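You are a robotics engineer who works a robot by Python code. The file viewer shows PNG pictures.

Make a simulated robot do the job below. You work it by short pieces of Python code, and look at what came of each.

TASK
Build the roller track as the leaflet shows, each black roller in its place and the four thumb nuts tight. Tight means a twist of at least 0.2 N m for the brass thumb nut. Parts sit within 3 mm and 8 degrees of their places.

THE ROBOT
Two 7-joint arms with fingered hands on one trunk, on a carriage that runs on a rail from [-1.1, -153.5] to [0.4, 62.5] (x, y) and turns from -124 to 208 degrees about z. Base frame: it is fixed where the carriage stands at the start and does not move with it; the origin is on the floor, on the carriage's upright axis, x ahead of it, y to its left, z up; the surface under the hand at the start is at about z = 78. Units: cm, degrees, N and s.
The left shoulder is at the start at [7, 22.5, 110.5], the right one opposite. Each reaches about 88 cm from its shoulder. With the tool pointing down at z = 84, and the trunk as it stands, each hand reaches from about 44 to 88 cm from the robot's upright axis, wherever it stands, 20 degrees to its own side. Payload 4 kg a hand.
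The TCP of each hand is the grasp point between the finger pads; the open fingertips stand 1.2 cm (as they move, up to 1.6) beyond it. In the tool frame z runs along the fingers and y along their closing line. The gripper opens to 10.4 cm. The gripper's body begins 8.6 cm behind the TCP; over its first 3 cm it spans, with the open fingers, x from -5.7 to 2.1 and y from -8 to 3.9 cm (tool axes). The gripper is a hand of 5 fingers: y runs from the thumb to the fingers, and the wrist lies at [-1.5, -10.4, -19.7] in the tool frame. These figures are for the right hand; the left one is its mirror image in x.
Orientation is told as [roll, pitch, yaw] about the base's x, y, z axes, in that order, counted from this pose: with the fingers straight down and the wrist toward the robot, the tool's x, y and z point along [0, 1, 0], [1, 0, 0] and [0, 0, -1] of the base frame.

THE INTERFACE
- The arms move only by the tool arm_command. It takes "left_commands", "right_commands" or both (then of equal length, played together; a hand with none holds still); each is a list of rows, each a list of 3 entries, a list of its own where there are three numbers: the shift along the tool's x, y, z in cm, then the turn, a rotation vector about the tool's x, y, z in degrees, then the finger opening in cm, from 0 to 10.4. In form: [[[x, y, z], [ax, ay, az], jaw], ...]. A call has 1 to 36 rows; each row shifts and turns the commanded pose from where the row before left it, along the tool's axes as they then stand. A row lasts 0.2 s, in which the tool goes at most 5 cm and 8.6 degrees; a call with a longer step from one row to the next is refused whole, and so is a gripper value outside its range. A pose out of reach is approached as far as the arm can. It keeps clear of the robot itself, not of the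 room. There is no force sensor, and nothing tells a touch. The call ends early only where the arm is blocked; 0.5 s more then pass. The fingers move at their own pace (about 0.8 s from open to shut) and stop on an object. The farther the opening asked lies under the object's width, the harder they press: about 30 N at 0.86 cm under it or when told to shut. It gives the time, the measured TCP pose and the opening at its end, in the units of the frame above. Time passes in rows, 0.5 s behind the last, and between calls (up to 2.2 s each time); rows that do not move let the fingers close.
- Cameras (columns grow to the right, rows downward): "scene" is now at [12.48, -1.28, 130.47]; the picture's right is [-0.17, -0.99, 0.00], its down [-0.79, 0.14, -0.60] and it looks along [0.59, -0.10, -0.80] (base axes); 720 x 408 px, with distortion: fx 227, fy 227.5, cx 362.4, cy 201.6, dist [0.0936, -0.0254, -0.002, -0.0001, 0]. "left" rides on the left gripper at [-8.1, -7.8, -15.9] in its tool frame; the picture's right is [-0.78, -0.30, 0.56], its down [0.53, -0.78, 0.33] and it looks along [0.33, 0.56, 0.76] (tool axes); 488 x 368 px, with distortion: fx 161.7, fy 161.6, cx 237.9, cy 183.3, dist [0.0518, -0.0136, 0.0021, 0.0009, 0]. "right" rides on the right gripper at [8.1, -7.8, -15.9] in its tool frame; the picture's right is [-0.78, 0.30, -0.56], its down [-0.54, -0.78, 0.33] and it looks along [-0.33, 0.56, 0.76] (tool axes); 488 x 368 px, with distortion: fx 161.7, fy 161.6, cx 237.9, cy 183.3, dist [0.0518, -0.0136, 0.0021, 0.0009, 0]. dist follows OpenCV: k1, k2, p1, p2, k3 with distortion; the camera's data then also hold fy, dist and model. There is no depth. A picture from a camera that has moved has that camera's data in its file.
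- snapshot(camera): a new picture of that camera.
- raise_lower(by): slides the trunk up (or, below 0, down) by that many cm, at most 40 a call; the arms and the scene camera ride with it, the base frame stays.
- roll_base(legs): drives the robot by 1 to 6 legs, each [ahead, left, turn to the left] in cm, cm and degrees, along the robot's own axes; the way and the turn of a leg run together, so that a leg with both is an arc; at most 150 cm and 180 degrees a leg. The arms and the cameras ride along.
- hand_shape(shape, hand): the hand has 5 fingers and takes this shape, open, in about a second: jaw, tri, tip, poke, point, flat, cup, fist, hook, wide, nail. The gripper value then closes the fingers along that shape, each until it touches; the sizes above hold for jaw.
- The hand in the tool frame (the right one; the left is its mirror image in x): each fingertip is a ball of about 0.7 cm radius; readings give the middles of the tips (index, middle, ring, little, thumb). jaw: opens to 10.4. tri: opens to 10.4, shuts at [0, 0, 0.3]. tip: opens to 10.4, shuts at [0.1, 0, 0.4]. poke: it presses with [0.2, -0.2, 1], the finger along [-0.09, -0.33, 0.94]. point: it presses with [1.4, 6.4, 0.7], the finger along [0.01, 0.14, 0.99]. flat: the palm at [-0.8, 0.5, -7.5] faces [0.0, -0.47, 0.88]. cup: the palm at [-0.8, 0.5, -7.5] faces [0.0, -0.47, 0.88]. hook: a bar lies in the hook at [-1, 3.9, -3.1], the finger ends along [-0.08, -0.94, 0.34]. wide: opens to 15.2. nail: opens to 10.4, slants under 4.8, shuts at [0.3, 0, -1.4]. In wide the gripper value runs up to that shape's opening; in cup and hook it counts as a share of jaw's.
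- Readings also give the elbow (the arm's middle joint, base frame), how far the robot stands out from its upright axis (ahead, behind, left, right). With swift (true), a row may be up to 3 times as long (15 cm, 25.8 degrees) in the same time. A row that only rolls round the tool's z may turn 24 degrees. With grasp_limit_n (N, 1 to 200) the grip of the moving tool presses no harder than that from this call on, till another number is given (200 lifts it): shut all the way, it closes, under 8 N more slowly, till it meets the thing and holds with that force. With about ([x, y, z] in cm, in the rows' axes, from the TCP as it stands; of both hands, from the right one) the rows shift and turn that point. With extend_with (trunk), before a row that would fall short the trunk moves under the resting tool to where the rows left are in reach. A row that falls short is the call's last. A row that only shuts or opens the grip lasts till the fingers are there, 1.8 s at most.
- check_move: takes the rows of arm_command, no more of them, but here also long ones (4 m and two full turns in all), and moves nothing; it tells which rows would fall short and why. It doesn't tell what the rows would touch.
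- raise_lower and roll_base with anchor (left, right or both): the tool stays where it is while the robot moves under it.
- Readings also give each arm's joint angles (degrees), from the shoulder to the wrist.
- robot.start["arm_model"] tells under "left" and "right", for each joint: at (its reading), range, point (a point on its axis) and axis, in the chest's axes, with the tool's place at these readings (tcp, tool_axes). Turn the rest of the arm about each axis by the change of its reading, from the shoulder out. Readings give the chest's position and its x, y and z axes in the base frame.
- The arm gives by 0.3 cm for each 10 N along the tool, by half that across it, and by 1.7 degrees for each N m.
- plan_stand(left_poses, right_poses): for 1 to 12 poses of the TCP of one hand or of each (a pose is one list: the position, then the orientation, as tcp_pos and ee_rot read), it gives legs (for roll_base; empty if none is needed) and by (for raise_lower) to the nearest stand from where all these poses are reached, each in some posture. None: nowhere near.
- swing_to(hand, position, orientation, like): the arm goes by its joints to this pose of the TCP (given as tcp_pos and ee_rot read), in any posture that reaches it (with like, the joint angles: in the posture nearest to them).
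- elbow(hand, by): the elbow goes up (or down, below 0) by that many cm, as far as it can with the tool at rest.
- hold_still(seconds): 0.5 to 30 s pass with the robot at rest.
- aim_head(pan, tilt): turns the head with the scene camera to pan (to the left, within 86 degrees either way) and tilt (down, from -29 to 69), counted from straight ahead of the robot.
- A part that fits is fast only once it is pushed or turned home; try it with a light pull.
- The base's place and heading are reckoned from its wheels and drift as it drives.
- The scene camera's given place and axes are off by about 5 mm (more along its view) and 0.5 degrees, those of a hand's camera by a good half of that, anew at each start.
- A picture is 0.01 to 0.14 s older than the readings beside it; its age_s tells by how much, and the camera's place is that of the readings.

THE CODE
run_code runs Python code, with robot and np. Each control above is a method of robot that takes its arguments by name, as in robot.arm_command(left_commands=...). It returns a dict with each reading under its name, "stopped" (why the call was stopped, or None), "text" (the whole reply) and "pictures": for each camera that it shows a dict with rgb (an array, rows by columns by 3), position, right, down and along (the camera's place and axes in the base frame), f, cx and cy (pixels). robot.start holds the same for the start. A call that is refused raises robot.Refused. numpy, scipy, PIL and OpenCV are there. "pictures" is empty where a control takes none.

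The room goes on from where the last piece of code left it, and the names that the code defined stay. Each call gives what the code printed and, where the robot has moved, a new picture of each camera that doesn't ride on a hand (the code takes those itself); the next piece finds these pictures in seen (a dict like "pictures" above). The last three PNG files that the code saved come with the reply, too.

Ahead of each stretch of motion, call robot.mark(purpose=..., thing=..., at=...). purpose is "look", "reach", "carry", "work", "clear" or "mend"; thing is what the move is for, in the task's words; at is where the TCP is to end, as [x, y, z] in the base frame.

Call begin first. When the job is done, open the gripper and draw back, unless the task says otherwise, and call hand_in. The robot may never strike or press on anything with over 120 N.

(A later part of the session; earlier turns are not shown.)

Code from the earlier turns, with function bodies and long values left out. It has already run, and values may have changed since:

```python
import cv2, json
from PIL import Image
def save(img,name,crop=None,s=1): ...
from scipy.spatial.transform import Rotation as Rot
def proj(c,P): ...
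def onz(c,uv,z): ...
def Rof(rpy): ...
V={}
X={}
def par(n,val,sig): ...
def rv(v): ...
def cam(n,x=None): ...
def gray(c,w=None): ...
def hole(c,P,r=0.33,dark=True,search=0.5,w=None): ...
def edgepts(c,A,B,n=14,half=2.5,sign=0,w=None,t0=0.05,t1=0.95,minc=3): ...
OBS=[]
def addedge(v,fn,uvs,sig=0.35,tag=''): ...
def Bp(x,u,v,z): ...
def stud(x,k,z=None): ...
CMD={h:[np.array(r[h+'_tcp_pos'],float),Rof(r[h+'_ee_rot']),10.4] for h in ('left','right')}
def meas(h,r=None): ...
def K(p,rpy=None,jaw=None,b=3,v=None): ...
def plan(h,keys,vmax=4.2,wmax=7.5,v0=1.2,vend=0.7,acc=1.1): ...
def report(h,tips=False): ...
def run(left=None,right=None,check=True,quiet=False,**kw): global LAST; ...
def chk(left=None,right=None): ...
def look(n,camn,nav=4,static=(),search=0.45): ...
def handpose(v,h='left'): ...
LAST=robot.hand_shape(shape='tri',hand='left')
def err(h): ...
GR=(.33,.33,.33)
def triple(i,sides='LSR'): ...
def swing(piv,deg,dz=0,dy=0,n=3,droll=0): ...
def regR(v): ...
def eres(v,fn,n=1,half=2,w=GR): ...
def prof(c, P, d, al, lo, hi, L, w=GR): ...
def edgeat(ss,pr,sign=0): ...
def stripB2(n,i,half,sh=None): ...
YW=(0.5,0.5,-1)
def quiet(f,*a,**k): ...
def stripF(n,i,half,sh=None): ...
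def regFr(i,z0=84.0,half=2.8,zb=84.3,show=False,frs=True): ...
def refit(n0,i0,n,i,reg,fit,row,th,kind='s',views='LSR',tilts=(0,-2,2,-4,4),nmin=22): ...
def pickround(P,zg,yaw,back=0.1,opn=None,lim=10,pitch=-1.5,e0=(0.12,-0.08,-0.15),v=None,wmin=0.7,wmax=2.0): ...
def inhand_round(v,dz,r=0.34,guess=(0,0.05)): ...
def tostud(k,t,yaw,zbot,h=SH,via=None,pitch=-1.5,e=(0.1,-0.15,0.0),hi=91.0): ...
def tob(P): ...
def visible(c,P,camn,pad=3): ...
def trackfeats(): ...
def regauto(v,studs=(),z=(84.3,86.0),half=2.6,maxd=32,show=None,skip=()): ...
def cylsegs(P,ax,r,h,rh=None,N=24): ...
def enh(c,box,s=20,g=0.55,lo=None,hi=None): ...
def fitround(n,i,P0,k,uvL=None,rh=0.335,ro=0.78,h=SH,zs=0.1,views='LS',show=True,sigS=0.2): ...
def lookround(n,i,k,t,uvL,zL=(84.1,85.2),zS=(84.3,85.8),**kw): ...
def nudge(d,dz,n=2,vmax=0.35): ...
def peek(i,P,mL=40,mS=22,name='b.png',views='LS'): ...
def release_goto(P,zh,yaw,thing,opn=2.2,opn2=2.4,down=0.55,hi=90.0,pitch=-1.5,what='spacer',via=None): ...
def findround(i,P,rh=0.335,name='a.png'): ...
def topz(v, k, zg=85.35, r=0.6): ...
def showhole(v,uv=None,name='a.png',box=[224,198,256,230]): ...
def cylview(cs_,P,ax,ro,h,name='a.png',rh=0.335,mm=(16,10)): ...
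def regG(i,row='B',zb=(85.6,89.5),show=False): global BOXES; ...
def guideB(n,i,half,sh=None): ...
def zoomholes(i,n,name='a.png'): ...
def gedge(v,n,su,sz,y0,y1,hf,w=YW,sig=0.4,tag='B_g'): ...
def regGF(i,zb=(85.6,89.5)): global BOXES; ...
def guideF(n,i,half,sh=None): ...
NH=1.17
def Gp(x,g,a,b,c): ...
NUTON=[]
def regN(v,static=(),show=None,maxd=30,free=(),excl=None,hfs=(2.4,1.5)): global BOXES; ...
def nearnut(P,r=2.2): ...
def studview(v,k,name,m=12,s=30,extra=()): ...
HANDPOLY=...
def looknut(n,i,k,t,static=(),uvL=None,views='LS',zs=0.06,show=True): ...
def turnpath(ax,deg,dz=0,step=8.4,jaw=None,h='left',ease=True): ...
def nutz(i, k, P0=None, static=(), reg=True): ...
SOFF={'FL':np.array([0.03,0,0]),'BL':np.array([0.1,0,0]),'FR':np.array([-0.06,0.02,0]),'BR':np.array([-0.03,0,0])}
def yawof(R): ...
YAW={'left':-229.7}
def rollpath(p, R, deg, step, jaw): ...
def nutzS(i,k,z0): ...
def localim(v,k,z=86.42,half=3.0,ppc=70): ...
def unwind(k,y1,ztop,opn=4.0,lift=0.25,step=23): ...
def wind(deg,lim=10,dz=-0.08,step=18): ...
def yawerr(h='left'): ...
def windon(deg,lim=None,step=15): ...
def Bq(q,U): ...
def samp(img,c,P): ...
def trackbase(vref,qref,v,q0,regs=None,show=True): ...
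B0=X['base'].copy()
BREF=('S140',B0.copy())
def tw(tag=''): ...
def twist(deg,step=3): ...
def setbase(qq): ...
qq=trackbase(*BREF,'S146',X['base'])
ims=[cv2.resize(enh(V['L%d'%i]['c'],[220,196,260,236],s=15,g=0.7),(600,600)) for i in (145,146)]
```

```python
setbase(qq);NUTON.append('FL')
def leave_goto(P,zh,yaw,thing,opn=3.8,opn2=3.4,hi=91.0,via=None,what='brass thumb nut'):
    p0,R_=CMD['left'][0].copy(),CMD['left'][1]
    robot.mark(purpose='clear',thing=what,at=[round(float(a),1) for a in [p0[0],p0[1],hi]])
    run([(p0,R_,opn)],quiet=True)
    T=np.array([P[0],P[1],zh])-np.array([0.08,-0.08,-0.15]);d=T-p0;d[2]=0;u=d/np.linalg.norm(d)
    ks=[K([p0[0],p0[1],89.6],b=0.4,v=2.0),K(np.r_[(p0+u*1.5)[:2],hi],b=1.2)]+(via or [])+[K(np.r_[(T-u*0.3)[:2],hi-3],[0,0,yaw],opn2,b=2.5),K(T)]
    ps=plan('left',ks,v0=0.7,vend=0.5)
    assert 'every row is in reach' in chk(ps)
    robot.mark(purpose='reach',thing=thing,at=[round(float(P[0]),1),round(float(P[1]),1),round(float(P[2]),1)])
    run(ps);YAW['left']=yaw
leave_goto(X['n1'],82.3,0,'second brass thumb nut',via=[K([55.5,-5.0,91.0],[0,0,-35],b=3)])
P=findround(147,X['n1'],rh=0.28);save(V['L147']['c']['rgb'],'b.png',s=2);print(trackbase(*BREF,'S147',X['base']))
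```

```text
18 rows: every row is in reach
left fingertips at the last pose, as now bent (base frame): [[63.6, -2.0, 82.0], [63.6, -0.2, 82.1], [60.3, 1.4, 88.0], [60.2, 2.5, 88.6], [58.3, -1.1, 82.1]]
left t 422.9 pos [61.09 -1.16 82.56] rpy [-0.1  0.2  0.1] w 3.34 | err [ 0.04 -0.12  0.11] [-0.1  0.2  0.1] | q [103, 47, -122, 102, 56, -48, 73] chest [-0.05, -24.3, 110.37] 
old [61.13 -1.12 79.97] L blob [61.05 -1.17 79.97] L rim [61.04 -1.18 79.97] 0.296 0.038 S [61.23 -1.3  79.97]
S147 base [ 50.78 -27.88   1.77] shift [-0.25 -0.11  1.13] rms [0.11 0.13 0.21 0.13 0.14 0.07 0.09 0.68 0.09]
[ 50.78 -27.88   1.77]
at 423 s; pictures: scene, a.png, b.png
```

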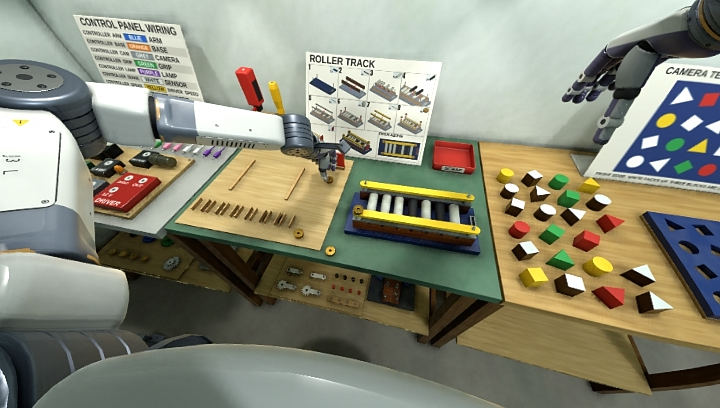

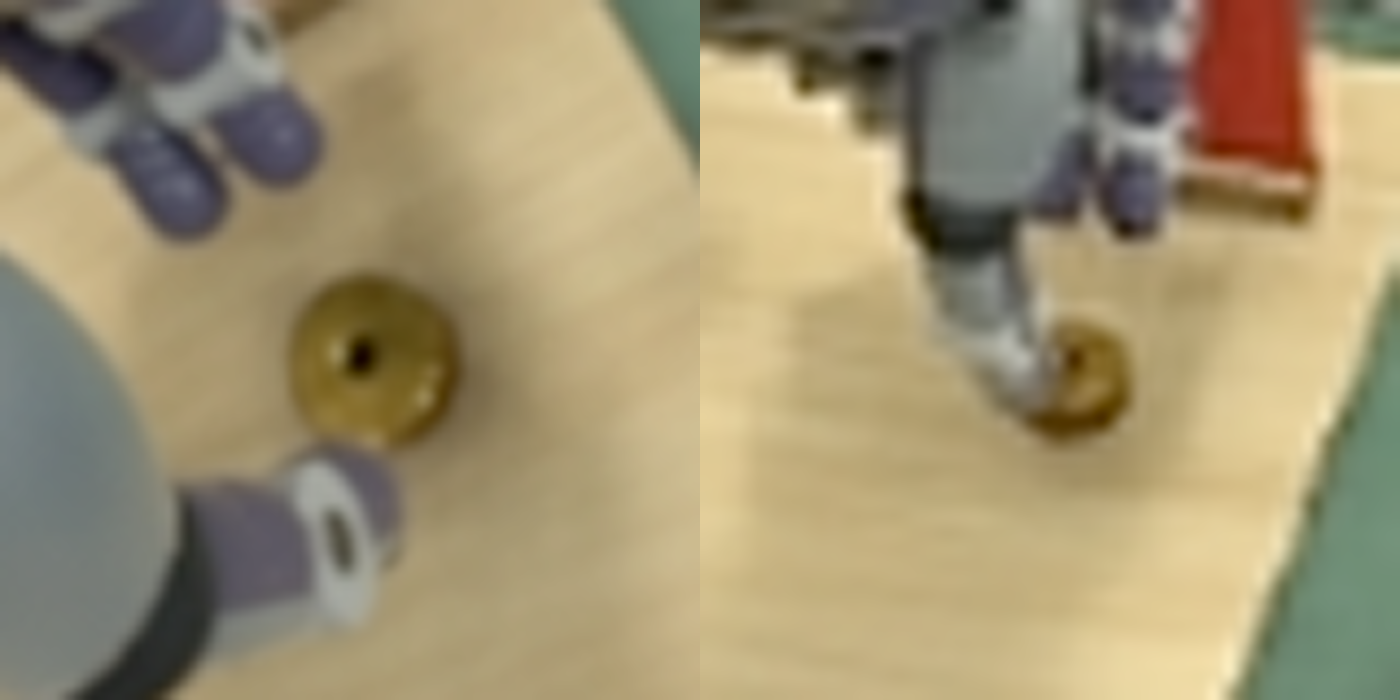

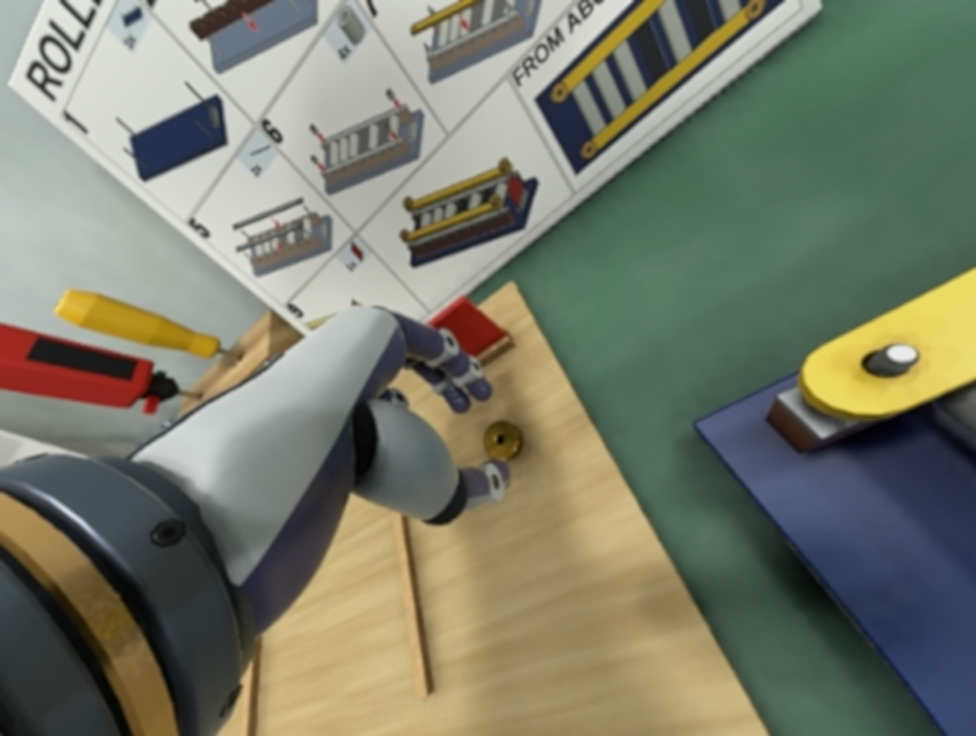

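```python
setbase([50.78,-27.88,1.77])
P=np.array([61.07,-1.17,79.97])
pickround(P,80.02,0,back=0.1,opn=3.4,lim=8,pitch=0,e0=(0.1,-0.1,-0.1),v='L147',wmin=1.4,wmax=2.7)
triple(148,'L');c=cam('L148');uv=hole(c,P,r=0.28,search=0.55);p,R=handpose('L148');tN=R.T@(onz(c,uv,79.97)-p);print(uv,tN,p)
for y0,y1 in ((90,-180),(100,-190),(110,-200)):
    pA=stud(X,'BL',88.0);R0=Rof([0,0,y0])
    ps=[(np.array([60,-3,91.]),Rof([0,0,20]),0),(pA+[0,0,3],Rof([0,0,y0-20]),0),(pA,R0,0)]+rollpath(pA,R0,y1-y0,15,0);print(y0,y1,quiet(chk,ps)[:220])
```

```text
e [ 0.12 -0.17  0.04]
left t 423.8 pos [60.86 -1.38 79.82] rpy [-0.1  0.2  0.1] w 3.34 | err [-0.   -0.34 -0.23] [-0.35  0.1  -0.05] | q [101, 46, -124, 101, 52, -46, 76] chest [-0.16, -24.38, 110.32] 
left t 425.0 pos [60.86 -1.37 79.83] rpy [-0.1  0.2  0.1] w 1.75 | err [-0.   -0.33 -0.22] [-0.35  0.1  -0.05] | q [101, 46, -124, 101, 52, -46, 76] chest [-0.16, -24.37, 110.32] 
  tips [[-0.91, 1.5, 0.36], [0.82, 1.7, 0.4], [2.55, -0.74, -5.71], [3.66, -0.82, -6.41], [0.06, -1.73, 0.29]]
[237.13 214.58] [ 0.13  0.1  -0.15] [60.9  -1.3  79.82]
90 -180 every row is in reach
left fingertips at the last pose, as now bent (base frame): [[53.8, -13.4, 87.5], [53.6, -15.1, 87.5], [56.0, -16.7, 93.8], [56.1, -17.8, 94.4], [57.0, -14.3, 87.6]]
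100 -190 every row is in reach
left fingertips at the last pose, as now bent (base frame): [[54.0, -13.1, 87.5], [53.5, -14.7, 87.5], [55.6, -16.8, 93.8], [55.5, -17.9, 94.4], [57.0, -14.5, 87.6]]
110 -200 every row is in reach
left fingertips at the last pose, as now bent (base frame): [[54.2, -12.9, 87.5], [53.5, -14.4, 87.5], [55.1, -16.8, 93.8], [54.9, -17.9, 94.4], [56.9, -14.8, 87.6]]
at 425 s; pictures: scene
```

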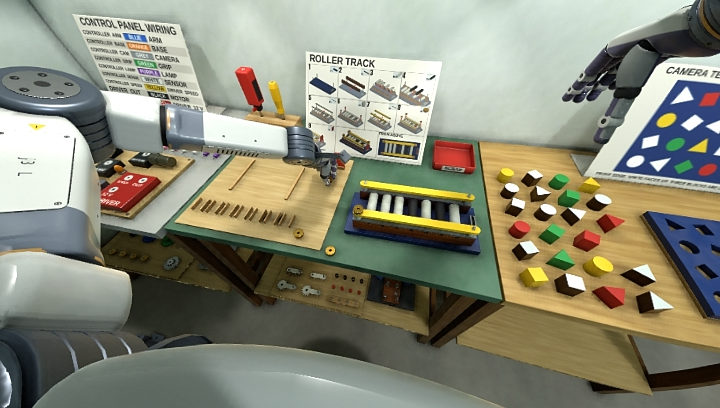

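```python
robot.mark(purpose='carry',thing='second brass thumb nut',at=[55.4,-14.3,87.8])
tN=np.array([0.13,0.1,-0.13])
Rg=Rof([0,0,105]);ph=stud(X,'BL',88.0+NH)+SOFF['BL']-Rg@tN-np.array([0.05,-0.08,0]);Rg=rv([0.1,0.1,0.2])@Rg
p0=CMD['left'][0].copy()
ks=[K([p0[0]-0.2,p0[1]-0.4,86.0],[0,0,10],b=2),K([59.5,-5,91.3],[0,0,45],b=2),K([ph[0]+0.3,ph[1]+0.6,91.3],Rg,b=1.2),K(ph)]
ps=plan('left',ks,vmax=3.0,v0=0.8,acc=0.8,vend=0.4);assert 'every row is in reach' in chk(ps);run(ps);report('left',True);YAW['left']=105
triple(149,'LS');peek(149,stud(X,'BL',88.2),mL=45,mS=20,name='a.png');p,R=handpose('L149');regN('L149',(),'c.png',excl=nearnut(p+R@tN+[0,0,-0.4],1.6))
p,R=handpose('L149');d=fitround('N2',149,p+R@tN,'BL',None,rh=0.28,ro=1.22,h=NH,zs=0.06,views='L')
```

```text
18 rows: every row is in reach
left fingertips at the last pose, as now bent (base frame): [[56.0, -12.6, 88.6], [54.3, -12.8, 88.6], [53.3, -15.6, 94.8], [52.3, -16.0, 95.4], [56.0, -15.9, 88.7]]
left t 429.1 pos [ 55.51 -14.35  88.96] rpy [  0.1  -0.2 104.8] w 1.76 | err [-0.04 -0.11 -0.08] [ 0.07  0.05 -0.4 ] | q [104, 7, -116, 74, 102, -107, 165] chest [-0.11, -24.29, 110.54] 
left t 429.1 pos [ 55.51 -14.35  88.96] rpy [  0.1  -0.2 104.8] w 1.76 | err [-0.04 -0.11 -0.08] [ 0.07  0.05 -0.4 ] | q [104, 7, -116, 74, 102, -107, 165] chest [-0.11, -24.29, 110.54] 
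  tips [[-0.91, 1.39, 0.39], [0.87, 1.69, 0.45], [2.46, -0.43, -6.61], [3.69, -0.42, -7.09], [0.06, -1.73, 0.29]]
L149 reg n 35 med 0.72 [-0.09 -0.01  0.08  0.01  0.07 -0.01] [0.03 0.07 0.05] []
BL mouth - stud [-0.05 -0.04  0.97] sd [0.05 0.08 0.06] [array([ 0., -0.])] in hand [ 0.22  0.05 -0.13] exec err [-0.03 -0.05 -0.03]
at 429 s; pictures: scene, a.png, c.png, b.png
```

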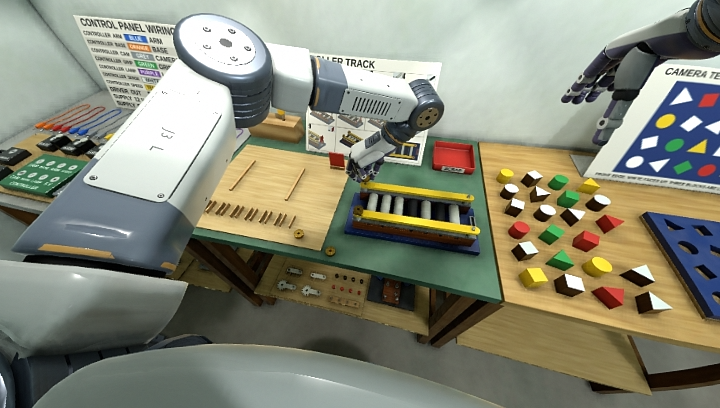

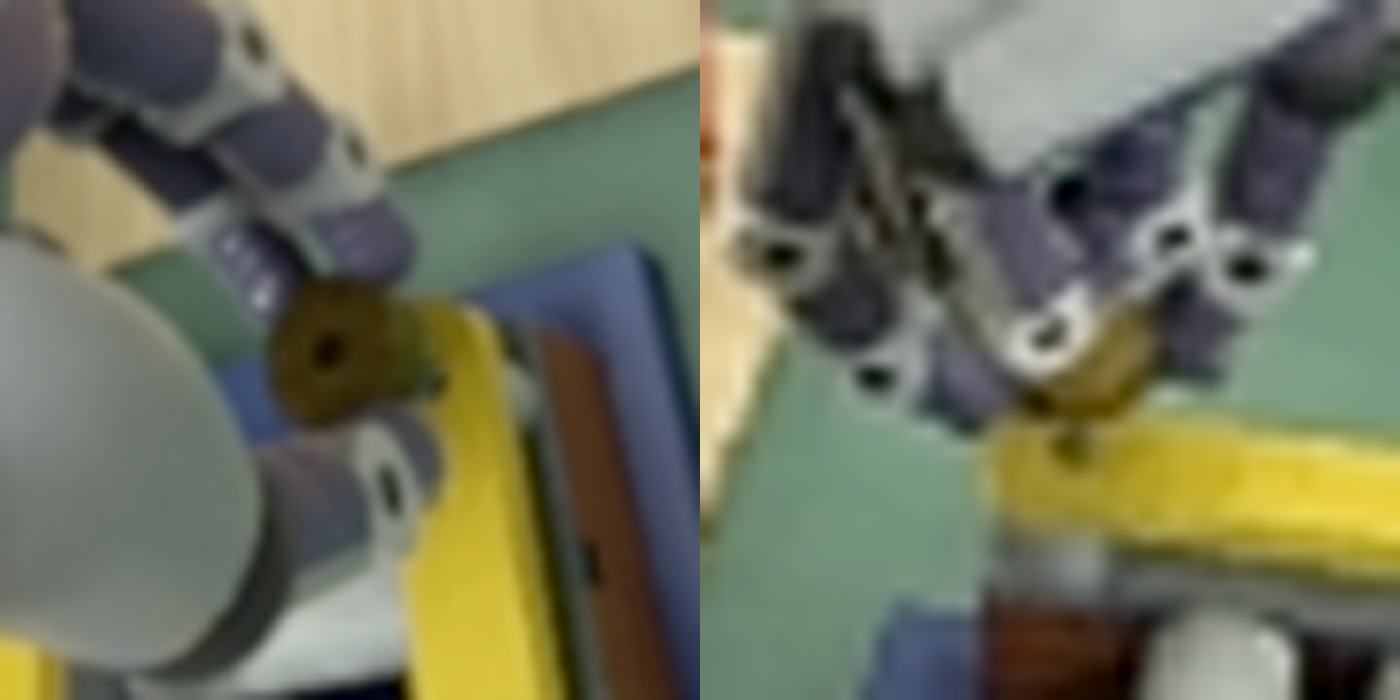

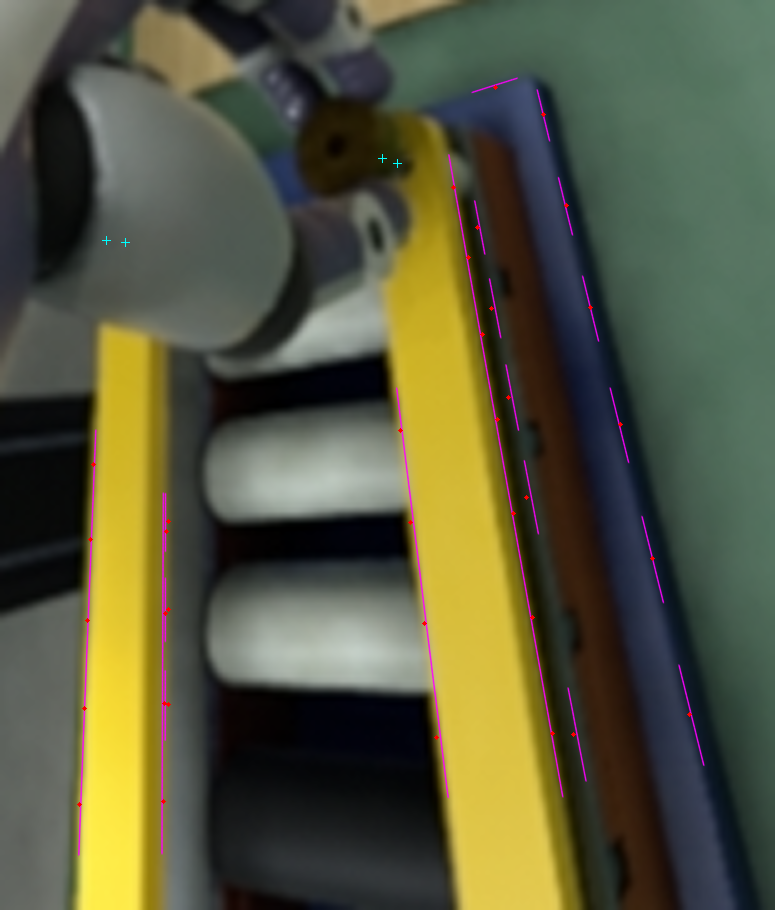

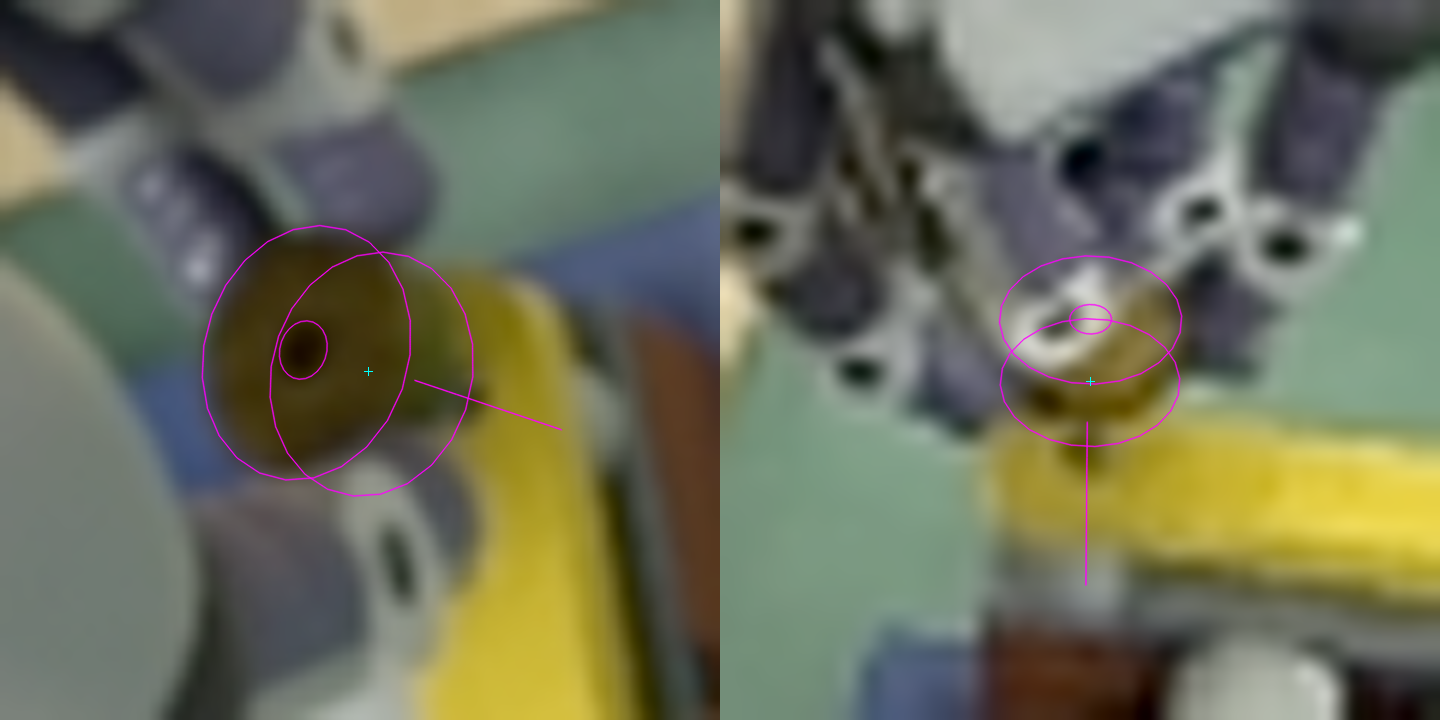

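```python
regN('L147',(),'c.png',maxd=34);c=cam('L147')
uv=hole(c,stud(X,'BL',87.15),r=0.2,dark=False,search=0.4,w=(0,0,1));print('tip',onz(c,uv,87.15)-stud(X,'BL',87.15),onz(c,uv,87.1)-stud(X,'BL',87.1),c['position'])
for v in ('L128','L131','L133','L137'):
    bb=X['base'].copy();X['base']=B0.copy();c=cam(v);uv=hole(c,stud(X,'BL',87.15),r=0.2,dark=False,search=0.4,w=(0,0,1));print(v,onz(c,uv,87.15)-stud(X,'BL',87.15),c['position']-stud(X,'BL',87.15));X['base']=bb
Image.fromarray(np.hstack([studview('L147','BL',None,m=24,s=15),studview('S147','BL',None)])).save('b.png')
```

```text
L147 reg n 6 med 0.14 [-0.01  0.13  0.06  0.03 -0.03  0.01] [0.03 0.04 0.07] []
tip [ 0.05 -0.02  0.  ] [ 0.06 -0.05  0.  ] [53.78 -9.24 98.11]
L128 [ 0.15 -0.07  0.  ] [ 1.61 -0.31 16.56]
L131 [ 0.12 -0.03  0.  ] [ 1.22 -0.73 16.48]
L133 [ 0.12 -0.05  0.  ] [ 1.17 -0.75 16.51]
L137 [ 0.12 -0.05  0.  ] [ 1.18 -0.65 16.27]
at 429 s; pictures: c.png, b.png
```

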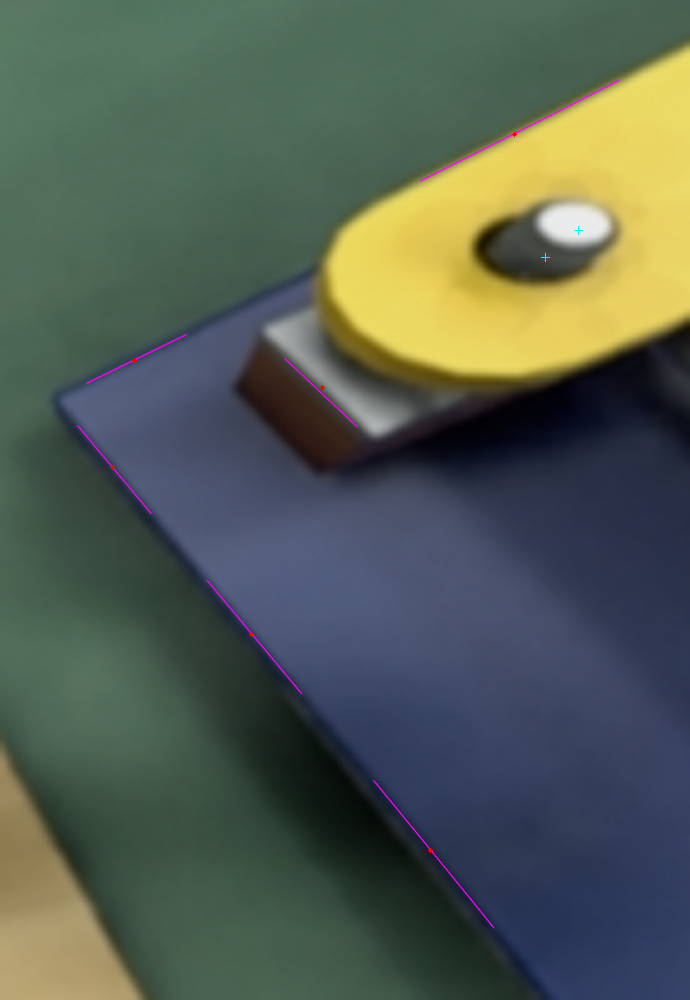

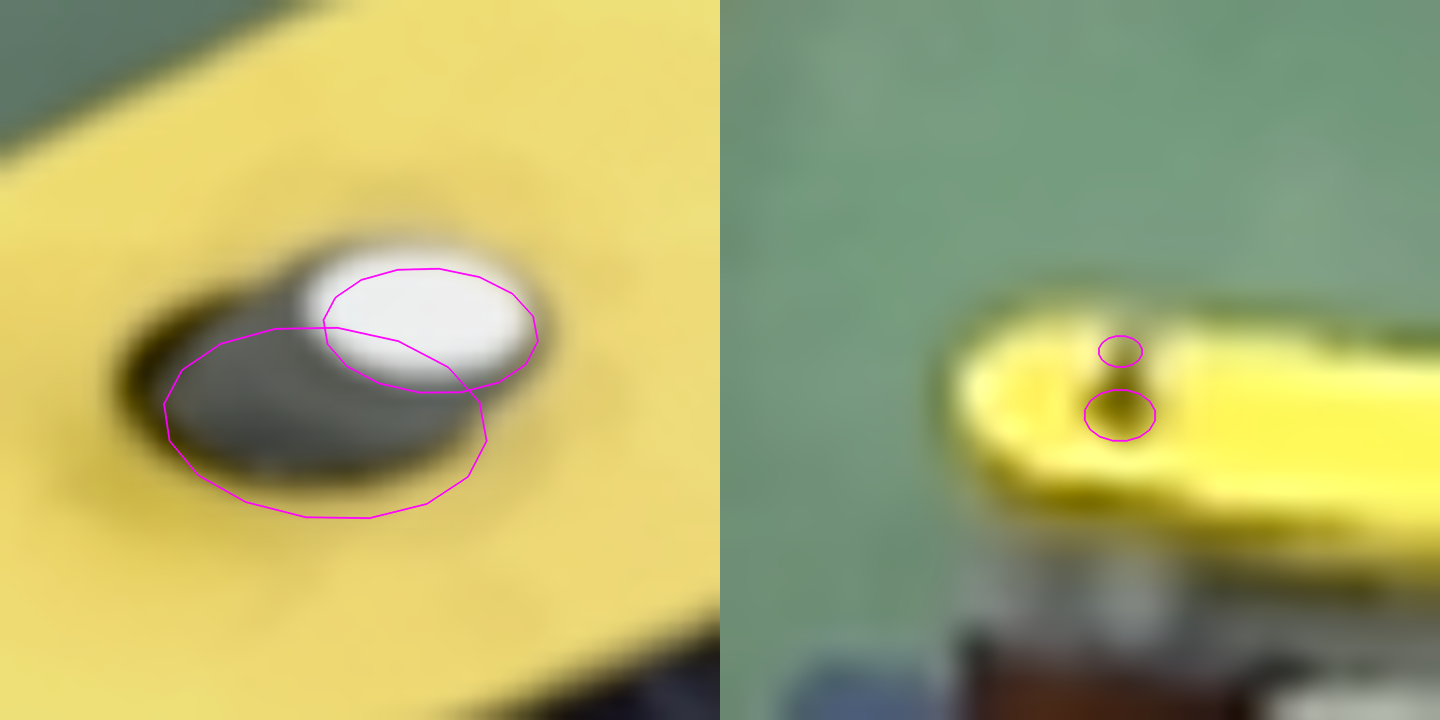

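```python
SOFF['BL']=np.array([0.1,-0.02,0]);tN=np.array([0.21,0.06,-0.13])
nudge([0.08,0.05],-0.55,vmax=0.3)
d=looknut('N2b',150,'BL',tN,(),views='L',show=False);print(d-SOFF['BL'])
look('S150','scene');peek(150,stud(X,'BL',87.8),mL=35,mS=18,name='a.png')
```

```text
left t 430.1 pos [ 55.65 -14.21  88.52] rpy [  0.1  -0.2 104.8] w 1.76 | err [ 0.02 -0.02  0.03] [ 0.07  0.05 -0.4 ] | q [104, 7, -116, 74, 102, -107, 165] chest [-0.1, -24.29, 110.54] 
L150 reg n 35 med 0.68 [-0.12 -0.03  0.01  0.02  0.04  0.02] [0.03 0.07 0.05] []
BL mouth - stud [0.08 0.1  0.52] sd [0.05 0.08 0.06] [array([ 0., -0.])] in hand [ 0.23  0.07 -0.13] exec err [0.04 0.03 0.07]
[-0.02  0.12  0.52]
at 430 s; pictures: scene, a.png
```

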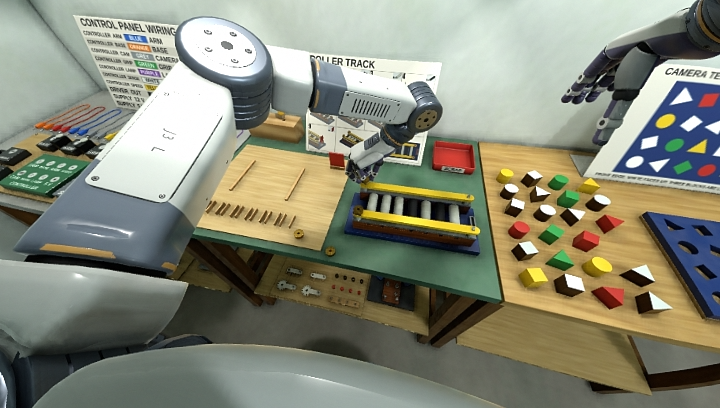

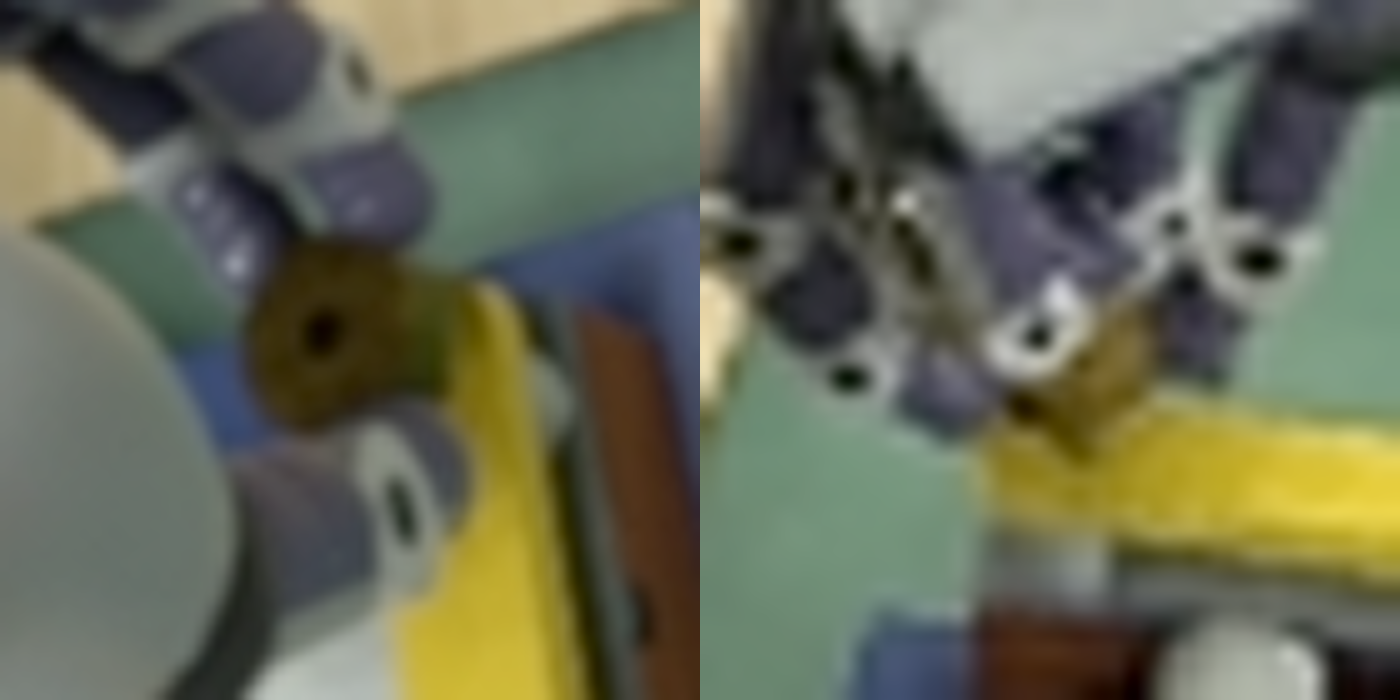

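```python
def endobs(v,g,sv,hf=1.8,excl=None):
    # the guide's round end: short chords of its outline
    c=cam(v);cb=tob(c['position']);camn=V[v]['cam'];k=0
    for a in np.radians(np.arange(-60,61,20)):
        nrm=np.array([np.sin(a),sv*np.cos(a)]);P2=np.array([0,sv*13.97])+1.03*nrm;tg=np.array([nrm[1],-nrm[0]])*0.15
        sz=1 if (cb[:2]-X[g][:2]-P2)@nrm>0 else 0
        fn=(lambda P2,tg,sz:lambda x:(Gp(x,g,*(P2-tg),-0.6*sz),Gp(x,g,*(P2+tg),-0.6*sz)))(P2,tg,sz);A,B=fn(X)
        if visible(c,A,camn) and visible(c,B,camn) and not(excl and (excl(c,A) or excl(c,B))):
            addedge(v,fn,edgepts(c,A,B,n=1,half=hf,w=YW,t0=0,t1=1,minc=8),0.35,'B_gend');k+=1
    return k
# calibrate the end on views in which the stud was seen from straight above
bb=X['base'].copy();X['base']=B0.copy()
for v in ('L131','L133','L137'):
    OBS[:]=[o for o in OBS if not(o[0]==v and o[5]=='B_gend')];endobs(v,'GBb',1)
    print(v,[round(float(tob(onz(cam(v),o[3][0][0],86.3))[1]-tob(sum(o[2](X))/2)[1]),2) for o in OBS if o[0]==v and o[5]=='B_gend'])
X['base']=bb
ims=[]
for v in ('L147','L149','L150'):
    im=localim(v,'BL',z=86.32).astype(np.float32);im=(255*np.clip(im/np.percentile(im,97),0,1)**0.7).astype(np.uint8).copy();A=stud(X,'BL',86.32)+SOFF['BL']
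    pts=np.array([Gp(X,'GBb',1.03*np.sin(a),13.97+1.03*np.cos(a),0) for a in np.radians(np.arange(-90,91,10))])
    cv2.polylines(im,[np.c_[210-(pts[:,1]-A[1])*70,210-(pts[:,0]-A[0])*70].astype(np.int32)],False,(255,0,255),1);cv2.drawMarker(im,(210,210),(0,255,255),cv2.MARKER_CROSS,12,1);ims.append(im)
Image.fromarray(np.hstack(ims)).save('a.png')
a,b=[cv2.resize(gray(cam(v)),None,fx=8,fy=8,interpolation=cv2.INTER_CUBIC) for v in ('S149','S150')];uv=proj(cam('S149'),X['N2']+[0,0,1.0])*8;x0,y0=int(uv[0]),int(uv[1])
T=a[y0-80:y0+30,x0-110:x0+70];mt=cv2.matchTemplate(b[y0-110:y0+60,x0-140:x0+100].astype(np.float32),T.astype(np.float32),cv2.TM_CCOEFF_NORMED);iy,ix=np.unravel_index(mt.argmax(),mt.shape)
print('S shift px',(ix-30)/8,(iy-30)/8,'model',proj(cam('S150'),X['N2b']+[0,0,1.])-proj(cam('S149'),X['N2']+[0,0,1.]))
```

```text
L131 [0.0, 0.01, 0.01, 0.01, 0.0, 0.0, -0.0]
L133 [-0.0, 0.01, 0.01, 0.01, 0.01, 0.0, -0.01]
L137 [-0.0, 0.0, 0.0, -0.0, -0.0, -0.01, -0.01]
S shift px -0.625 1.125 model [-0.47  0.86]
at 430 s; pictures: a.png
```

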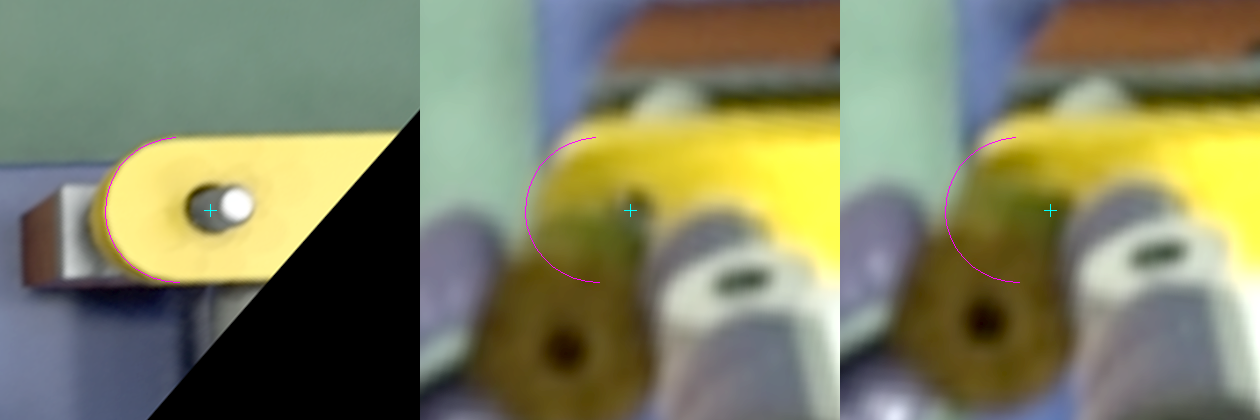

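```python
def rolleredges(v,js=(0,1,2,4,6),us=((-2,-0.5),(-0.5,1),(1,2.5))):
    # silhouette lines of the white rollers: returns v-coordinates of their axes as seen
    c=cam(v);cb=tob(c['position']);out={}
    for j in js:
        v0=10.74-3.58*j;z0=83.15;r=1.18;d=np.array([v0-cb[1],z0-cb[2]]);L=np.linalg.norm(d);d/=L;al=np.arcsin(r/L);res=[]
        for sg in (1,-1):
            nn=sg*np.array([-d[1],d[0]])*np.cos(al)-d*np.sin(al);q=np.array([v0,z0])+r*nn
            for u0,u1 in us:
                A,B=Bp(X,u0,*q),Bp(X,u1,*q)
                if visible(c,A+[0,0,1.2],V[v]['cam']) and visible(c,B+[0,0,1.2],V[v]['cam']):
                    e=edgepts(c,A,B,n=1,half=2.5,w=GR,t0=0,t1=1,minc=8)
                    if len(e): res.append((sg,tob(onz(c,e[0],q[1]))[1]-q[0]))
        if res: out[j]=[round(float(np.mean([b for a,b in res if a==sg])),2) if any(a==sg for a,b in res) else None for sg in (1,-1)]
    return out
bb=X['base'].copy();X['base']=B0.copy()
for v in ('L131','L133','L137','L138'): print(v,rolleredges(v))
X['base']=bb
for v in ('L149','L150'):
    print(v,rolleredges(v))
    OBS[:]=[o for o in OBS if not(o[0]==v and o[5]=='B_gend')];HP=HANDPOLY;HANDPOLY=HP*0;endobs(v,'GBb',1,hf=2.2);HANDPOLY=HP
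    print(v,[(np.round(tob(sum(o[2](X))/2)[0]-5.09,1),round(float(tob(onz(cam(v),o[3][0][0],o[2](X)[0][2]))[1]-tob(sum(o[2](X))/2)[1]),2)) for o in OBS if o[0]==v and o[5]=='B_gend'])
    OBS[:]=[o for o in OBS if not(o[0]==v and o[5]=='B_gend')]
```

```text
L131 {0: [0.06, -0.01], 1: [-0.11, -0.17], 2: [None, -0.08]}
L133 {0: [0.06, -0.01], 1: [-0.11, -0.16], 2: [None, -0.07]}
L137 {0: [0.04, -0.03], 1: [-0.14, -0.19], 2: [None, -0.1]}
L138 {0: [0.05, -0.02], 1: [-0.11, -0.16], 2: [0.02, -0.07]}
L149 {0: [None, -0.06], 1: [-0.02, -0.17], 2: [0.05, -0.06]}
L149 [(np.float64(0.0), -0.11), (np.float64(0.4), -0.16)]
L150 {0: [None, -0.07], 1: [-0.02, -0.18], 2: [0.06, -0.09]}
L150 [(np.float64(0.0), 0.25), (np.float64(0.4), -0.17)]
at 430 s; pictures: none, as the robot has not moved
```

```python
nudge([0.0,-0.09],-0.85,vmax=0.25)
d=looknut('N2c',151,'BL',tN,(),views='L',show=False);print(d-SOFF['BL']);report('left',True)
look('S151','scene');peek(151,stud(X,'BL',87.8),mL=35,mS=18,name='a.png')
```

```text
left t 431.4 pos [ 55.6  -14.37  87.81] rpy [  0.   -0.2 104.8] w 1.77 | err [-0.03 -0.09  0.17] [ 0.09 -0.05 -0.4 ] | q [103, 7, -117, 73, 101, -107, 165] chest [-0.15, -24.29, 110.55] 
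L151 reg n 34 med 0.67 [-0.1  -0.02  0.    0.    0.03 -0.01] [0.03 0.07 0.05] []
BL mouth - stud [ 0.01 -0.09 -0.16] sd [0.05 0.08 0.06] [array([ 0., -0.])] in hand [ 0.29  0.03 -0.13] exec err [ 0.02 -0.02  0.24]
[-0.09 -0.07 -0.16]
left t 431.4 pos [ 55.6  -14.37  87.81] rpy [  0.   -0.2 104.8] w 1.77 | err [-0.03 -0.09  0.17] [ 0.09 -0.05 -0.4 ] | q [103, 7, -117, 73, 101, -107, 165] chest [-0.15, -24.29, 110.55] 
  tips [[-0.91, 1.39, 0.39], [0.93, 1.62, 0.38], [2.46, -0.43, -6.61], [3.69, -0.42, -7.09], [0.06, -1.73, 0.29]]
at 431 s; pictures: scene, a.png
```

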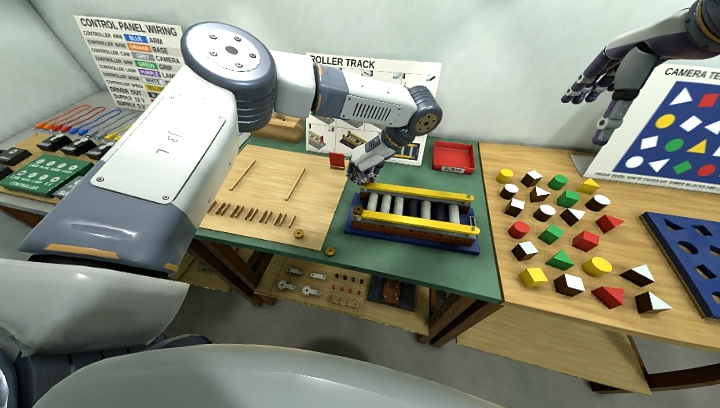

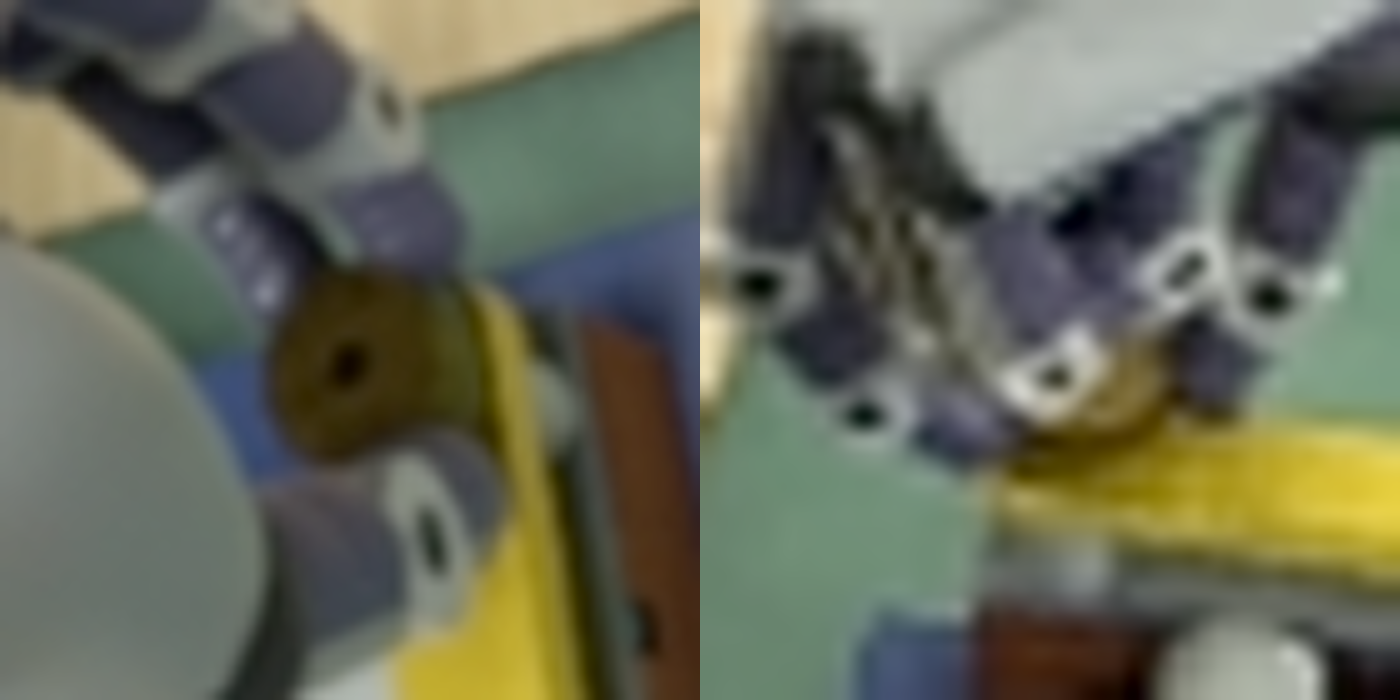

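```python
robot.mark(purpose='work',thing='second brass thumb nut',at=[55.4,-14.3,87.7])
def windabout(deg,ab,step=13):
    global LAST
    p0,R_=CMD['left'][0].copy(),CMD['left'][1];ab=np.array([ab[0],ab[1],0.]);A=p0+R_@ab
    Rs=[x[1] for x in rollpath(p0,R_,-deg,step,0)];ps=[(A-Q@ab,Q,0) for Q in Rs]
    assert 'every row is in reach' in quiet(chk,ps)
    rw=[];Q0=R_
    for Q in Rs: rw.append([[0,0,0],[0,0,float(Rot.from_matrix(Q0.T@Q).as_rotvec(degrees=True)[2])],0.0]);Q0=Q
    try:
        LAST=robot.arm_command(left_commands=rw,about=ab.tolist());CMD['left']=list(ps[-1])
        if LAST['stopped']: print(LAST['text'])
    except robot.Refused as e:
        print('refused',e);run(turnpath(A,-deg),quiet=True)
    YAW['left']-=deg;report('left',True)
windabout(300,[0.2,0.05]);TURN={'BL':300}
triple(152,'LS');tN=np.array([0.22,0.06,-0.1]);nutz(152,'BL');peek(152,stud(X,'BL',87.8),mL=35,mS=18,name='a.png');qq=trackbase(*BREF,'S152',X['base'])
```

```text
left t 436.8 pos [ 55.59 -14.    87.69] rpy [  0.5   0.  165.2] w 1.66 | err [0.07 0.1  0.05] [-0.58  0.03  0.  ] | q [93, 9, -103, 53, 118, -114, -150] chest [-0.17, -24.27, 110.39] 
  tips [[-0.95, 1.27, 0.42], [0.94, 1.68, 0.39], [2.46, -0.43, -6.61], [3.69, -0.42, -7.09], [0.12, -1.62, 0.3]]
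L152 reg n 17 med 0.36 [-0.03 -0.16 -0.05 -0.04  0.    0.05] [0.05 0.05 0.07] []
uv [235.62 215.02] nut top z 88.01 side miss 0.05 hand z 87.7 exec [0.11 0.04 0.06] in hand [ 0.29  0.09 -0.31]
S152 base [ 50.78 -27.88   1.77] shift [-0.24 -0.11  1.13] rms [0.11 0.12 0.22 0.12 0.19 0.07 0.11 0.97 0.1 ]
at 437 s; pictures: scene, a.png
```

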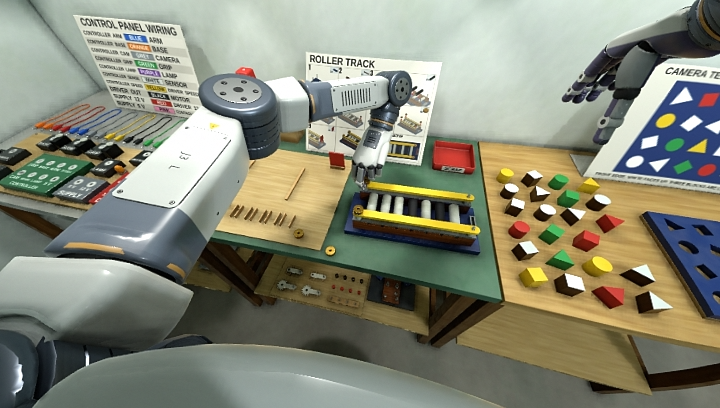

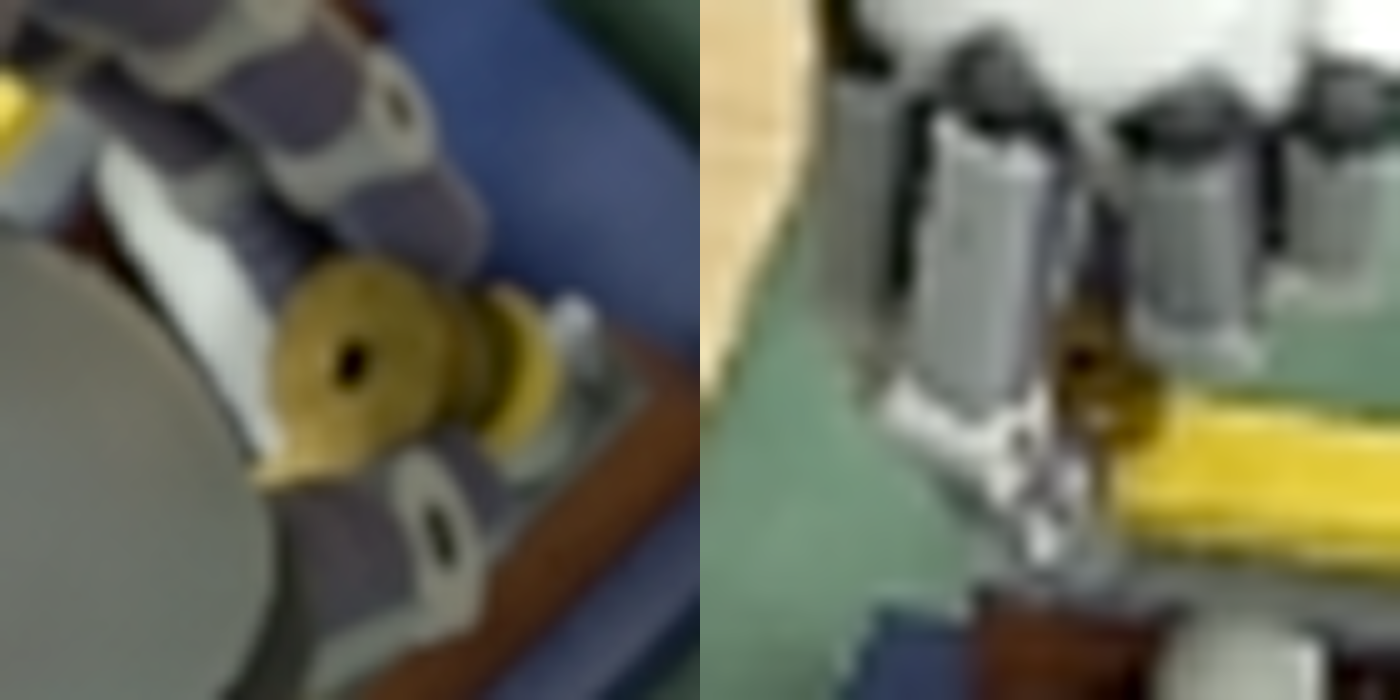

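```python
def pulltest(k,i,static=(),dz=0.5):
    p0,R_=CMD['left'][0].copy(),CMD['left'][1];z0=meas('left')[0][2]
    run([(p0+[0,0,dz/2],R_,0),(p0+[0,0,dz],R_,0)],quiet=True);report('left',True);print('hand rose',meas('left')[0][2]-z0)
    triple(i,'LS');return nutz(i,k,static=static)
pulltest('BL',153)
ims=[cv2.resize(enh(V['L%d'%i]['c'],[218,194,268,244],s=10,g=0.7),(600,600)) for i in (152,153)];Image.fromarray(np.hstack(ims)).save('a.png')
```

```text
left t 437.5 pos [ 55.5  -14.07  87.69] rpy [  0.4  -0.1 165.2] w 1.61 | err [-0.02  0.03 -0.45] [-0.46  0.1   0.  ] | q [93, 9, -103, 53, 118, -114, -150] chest [0.03, -24.15, 110.51] 
  tips [[-0.95, 1.27, 0.42], [0.95, 1.59, 0.5], [2.46, -0.43, -6.61], [3.69, -0.42, -7.09], [0.08, -1.71, 0.27]]
hand rose 0.0
L153 reg n 17 med 0.3 [-0.07 -0.07 -0.06 -0.02  0.01  0.02] [0.05 0.05 0.07] []
uv [236.45 215.41] nut top z 87.97 side miss 0.05 hand z 87.72 exec [ 0.02 -0.   -0.42] in hand [ 0.22  0.02 -0.25]
at 438 s; pictures: scene, a.png
```

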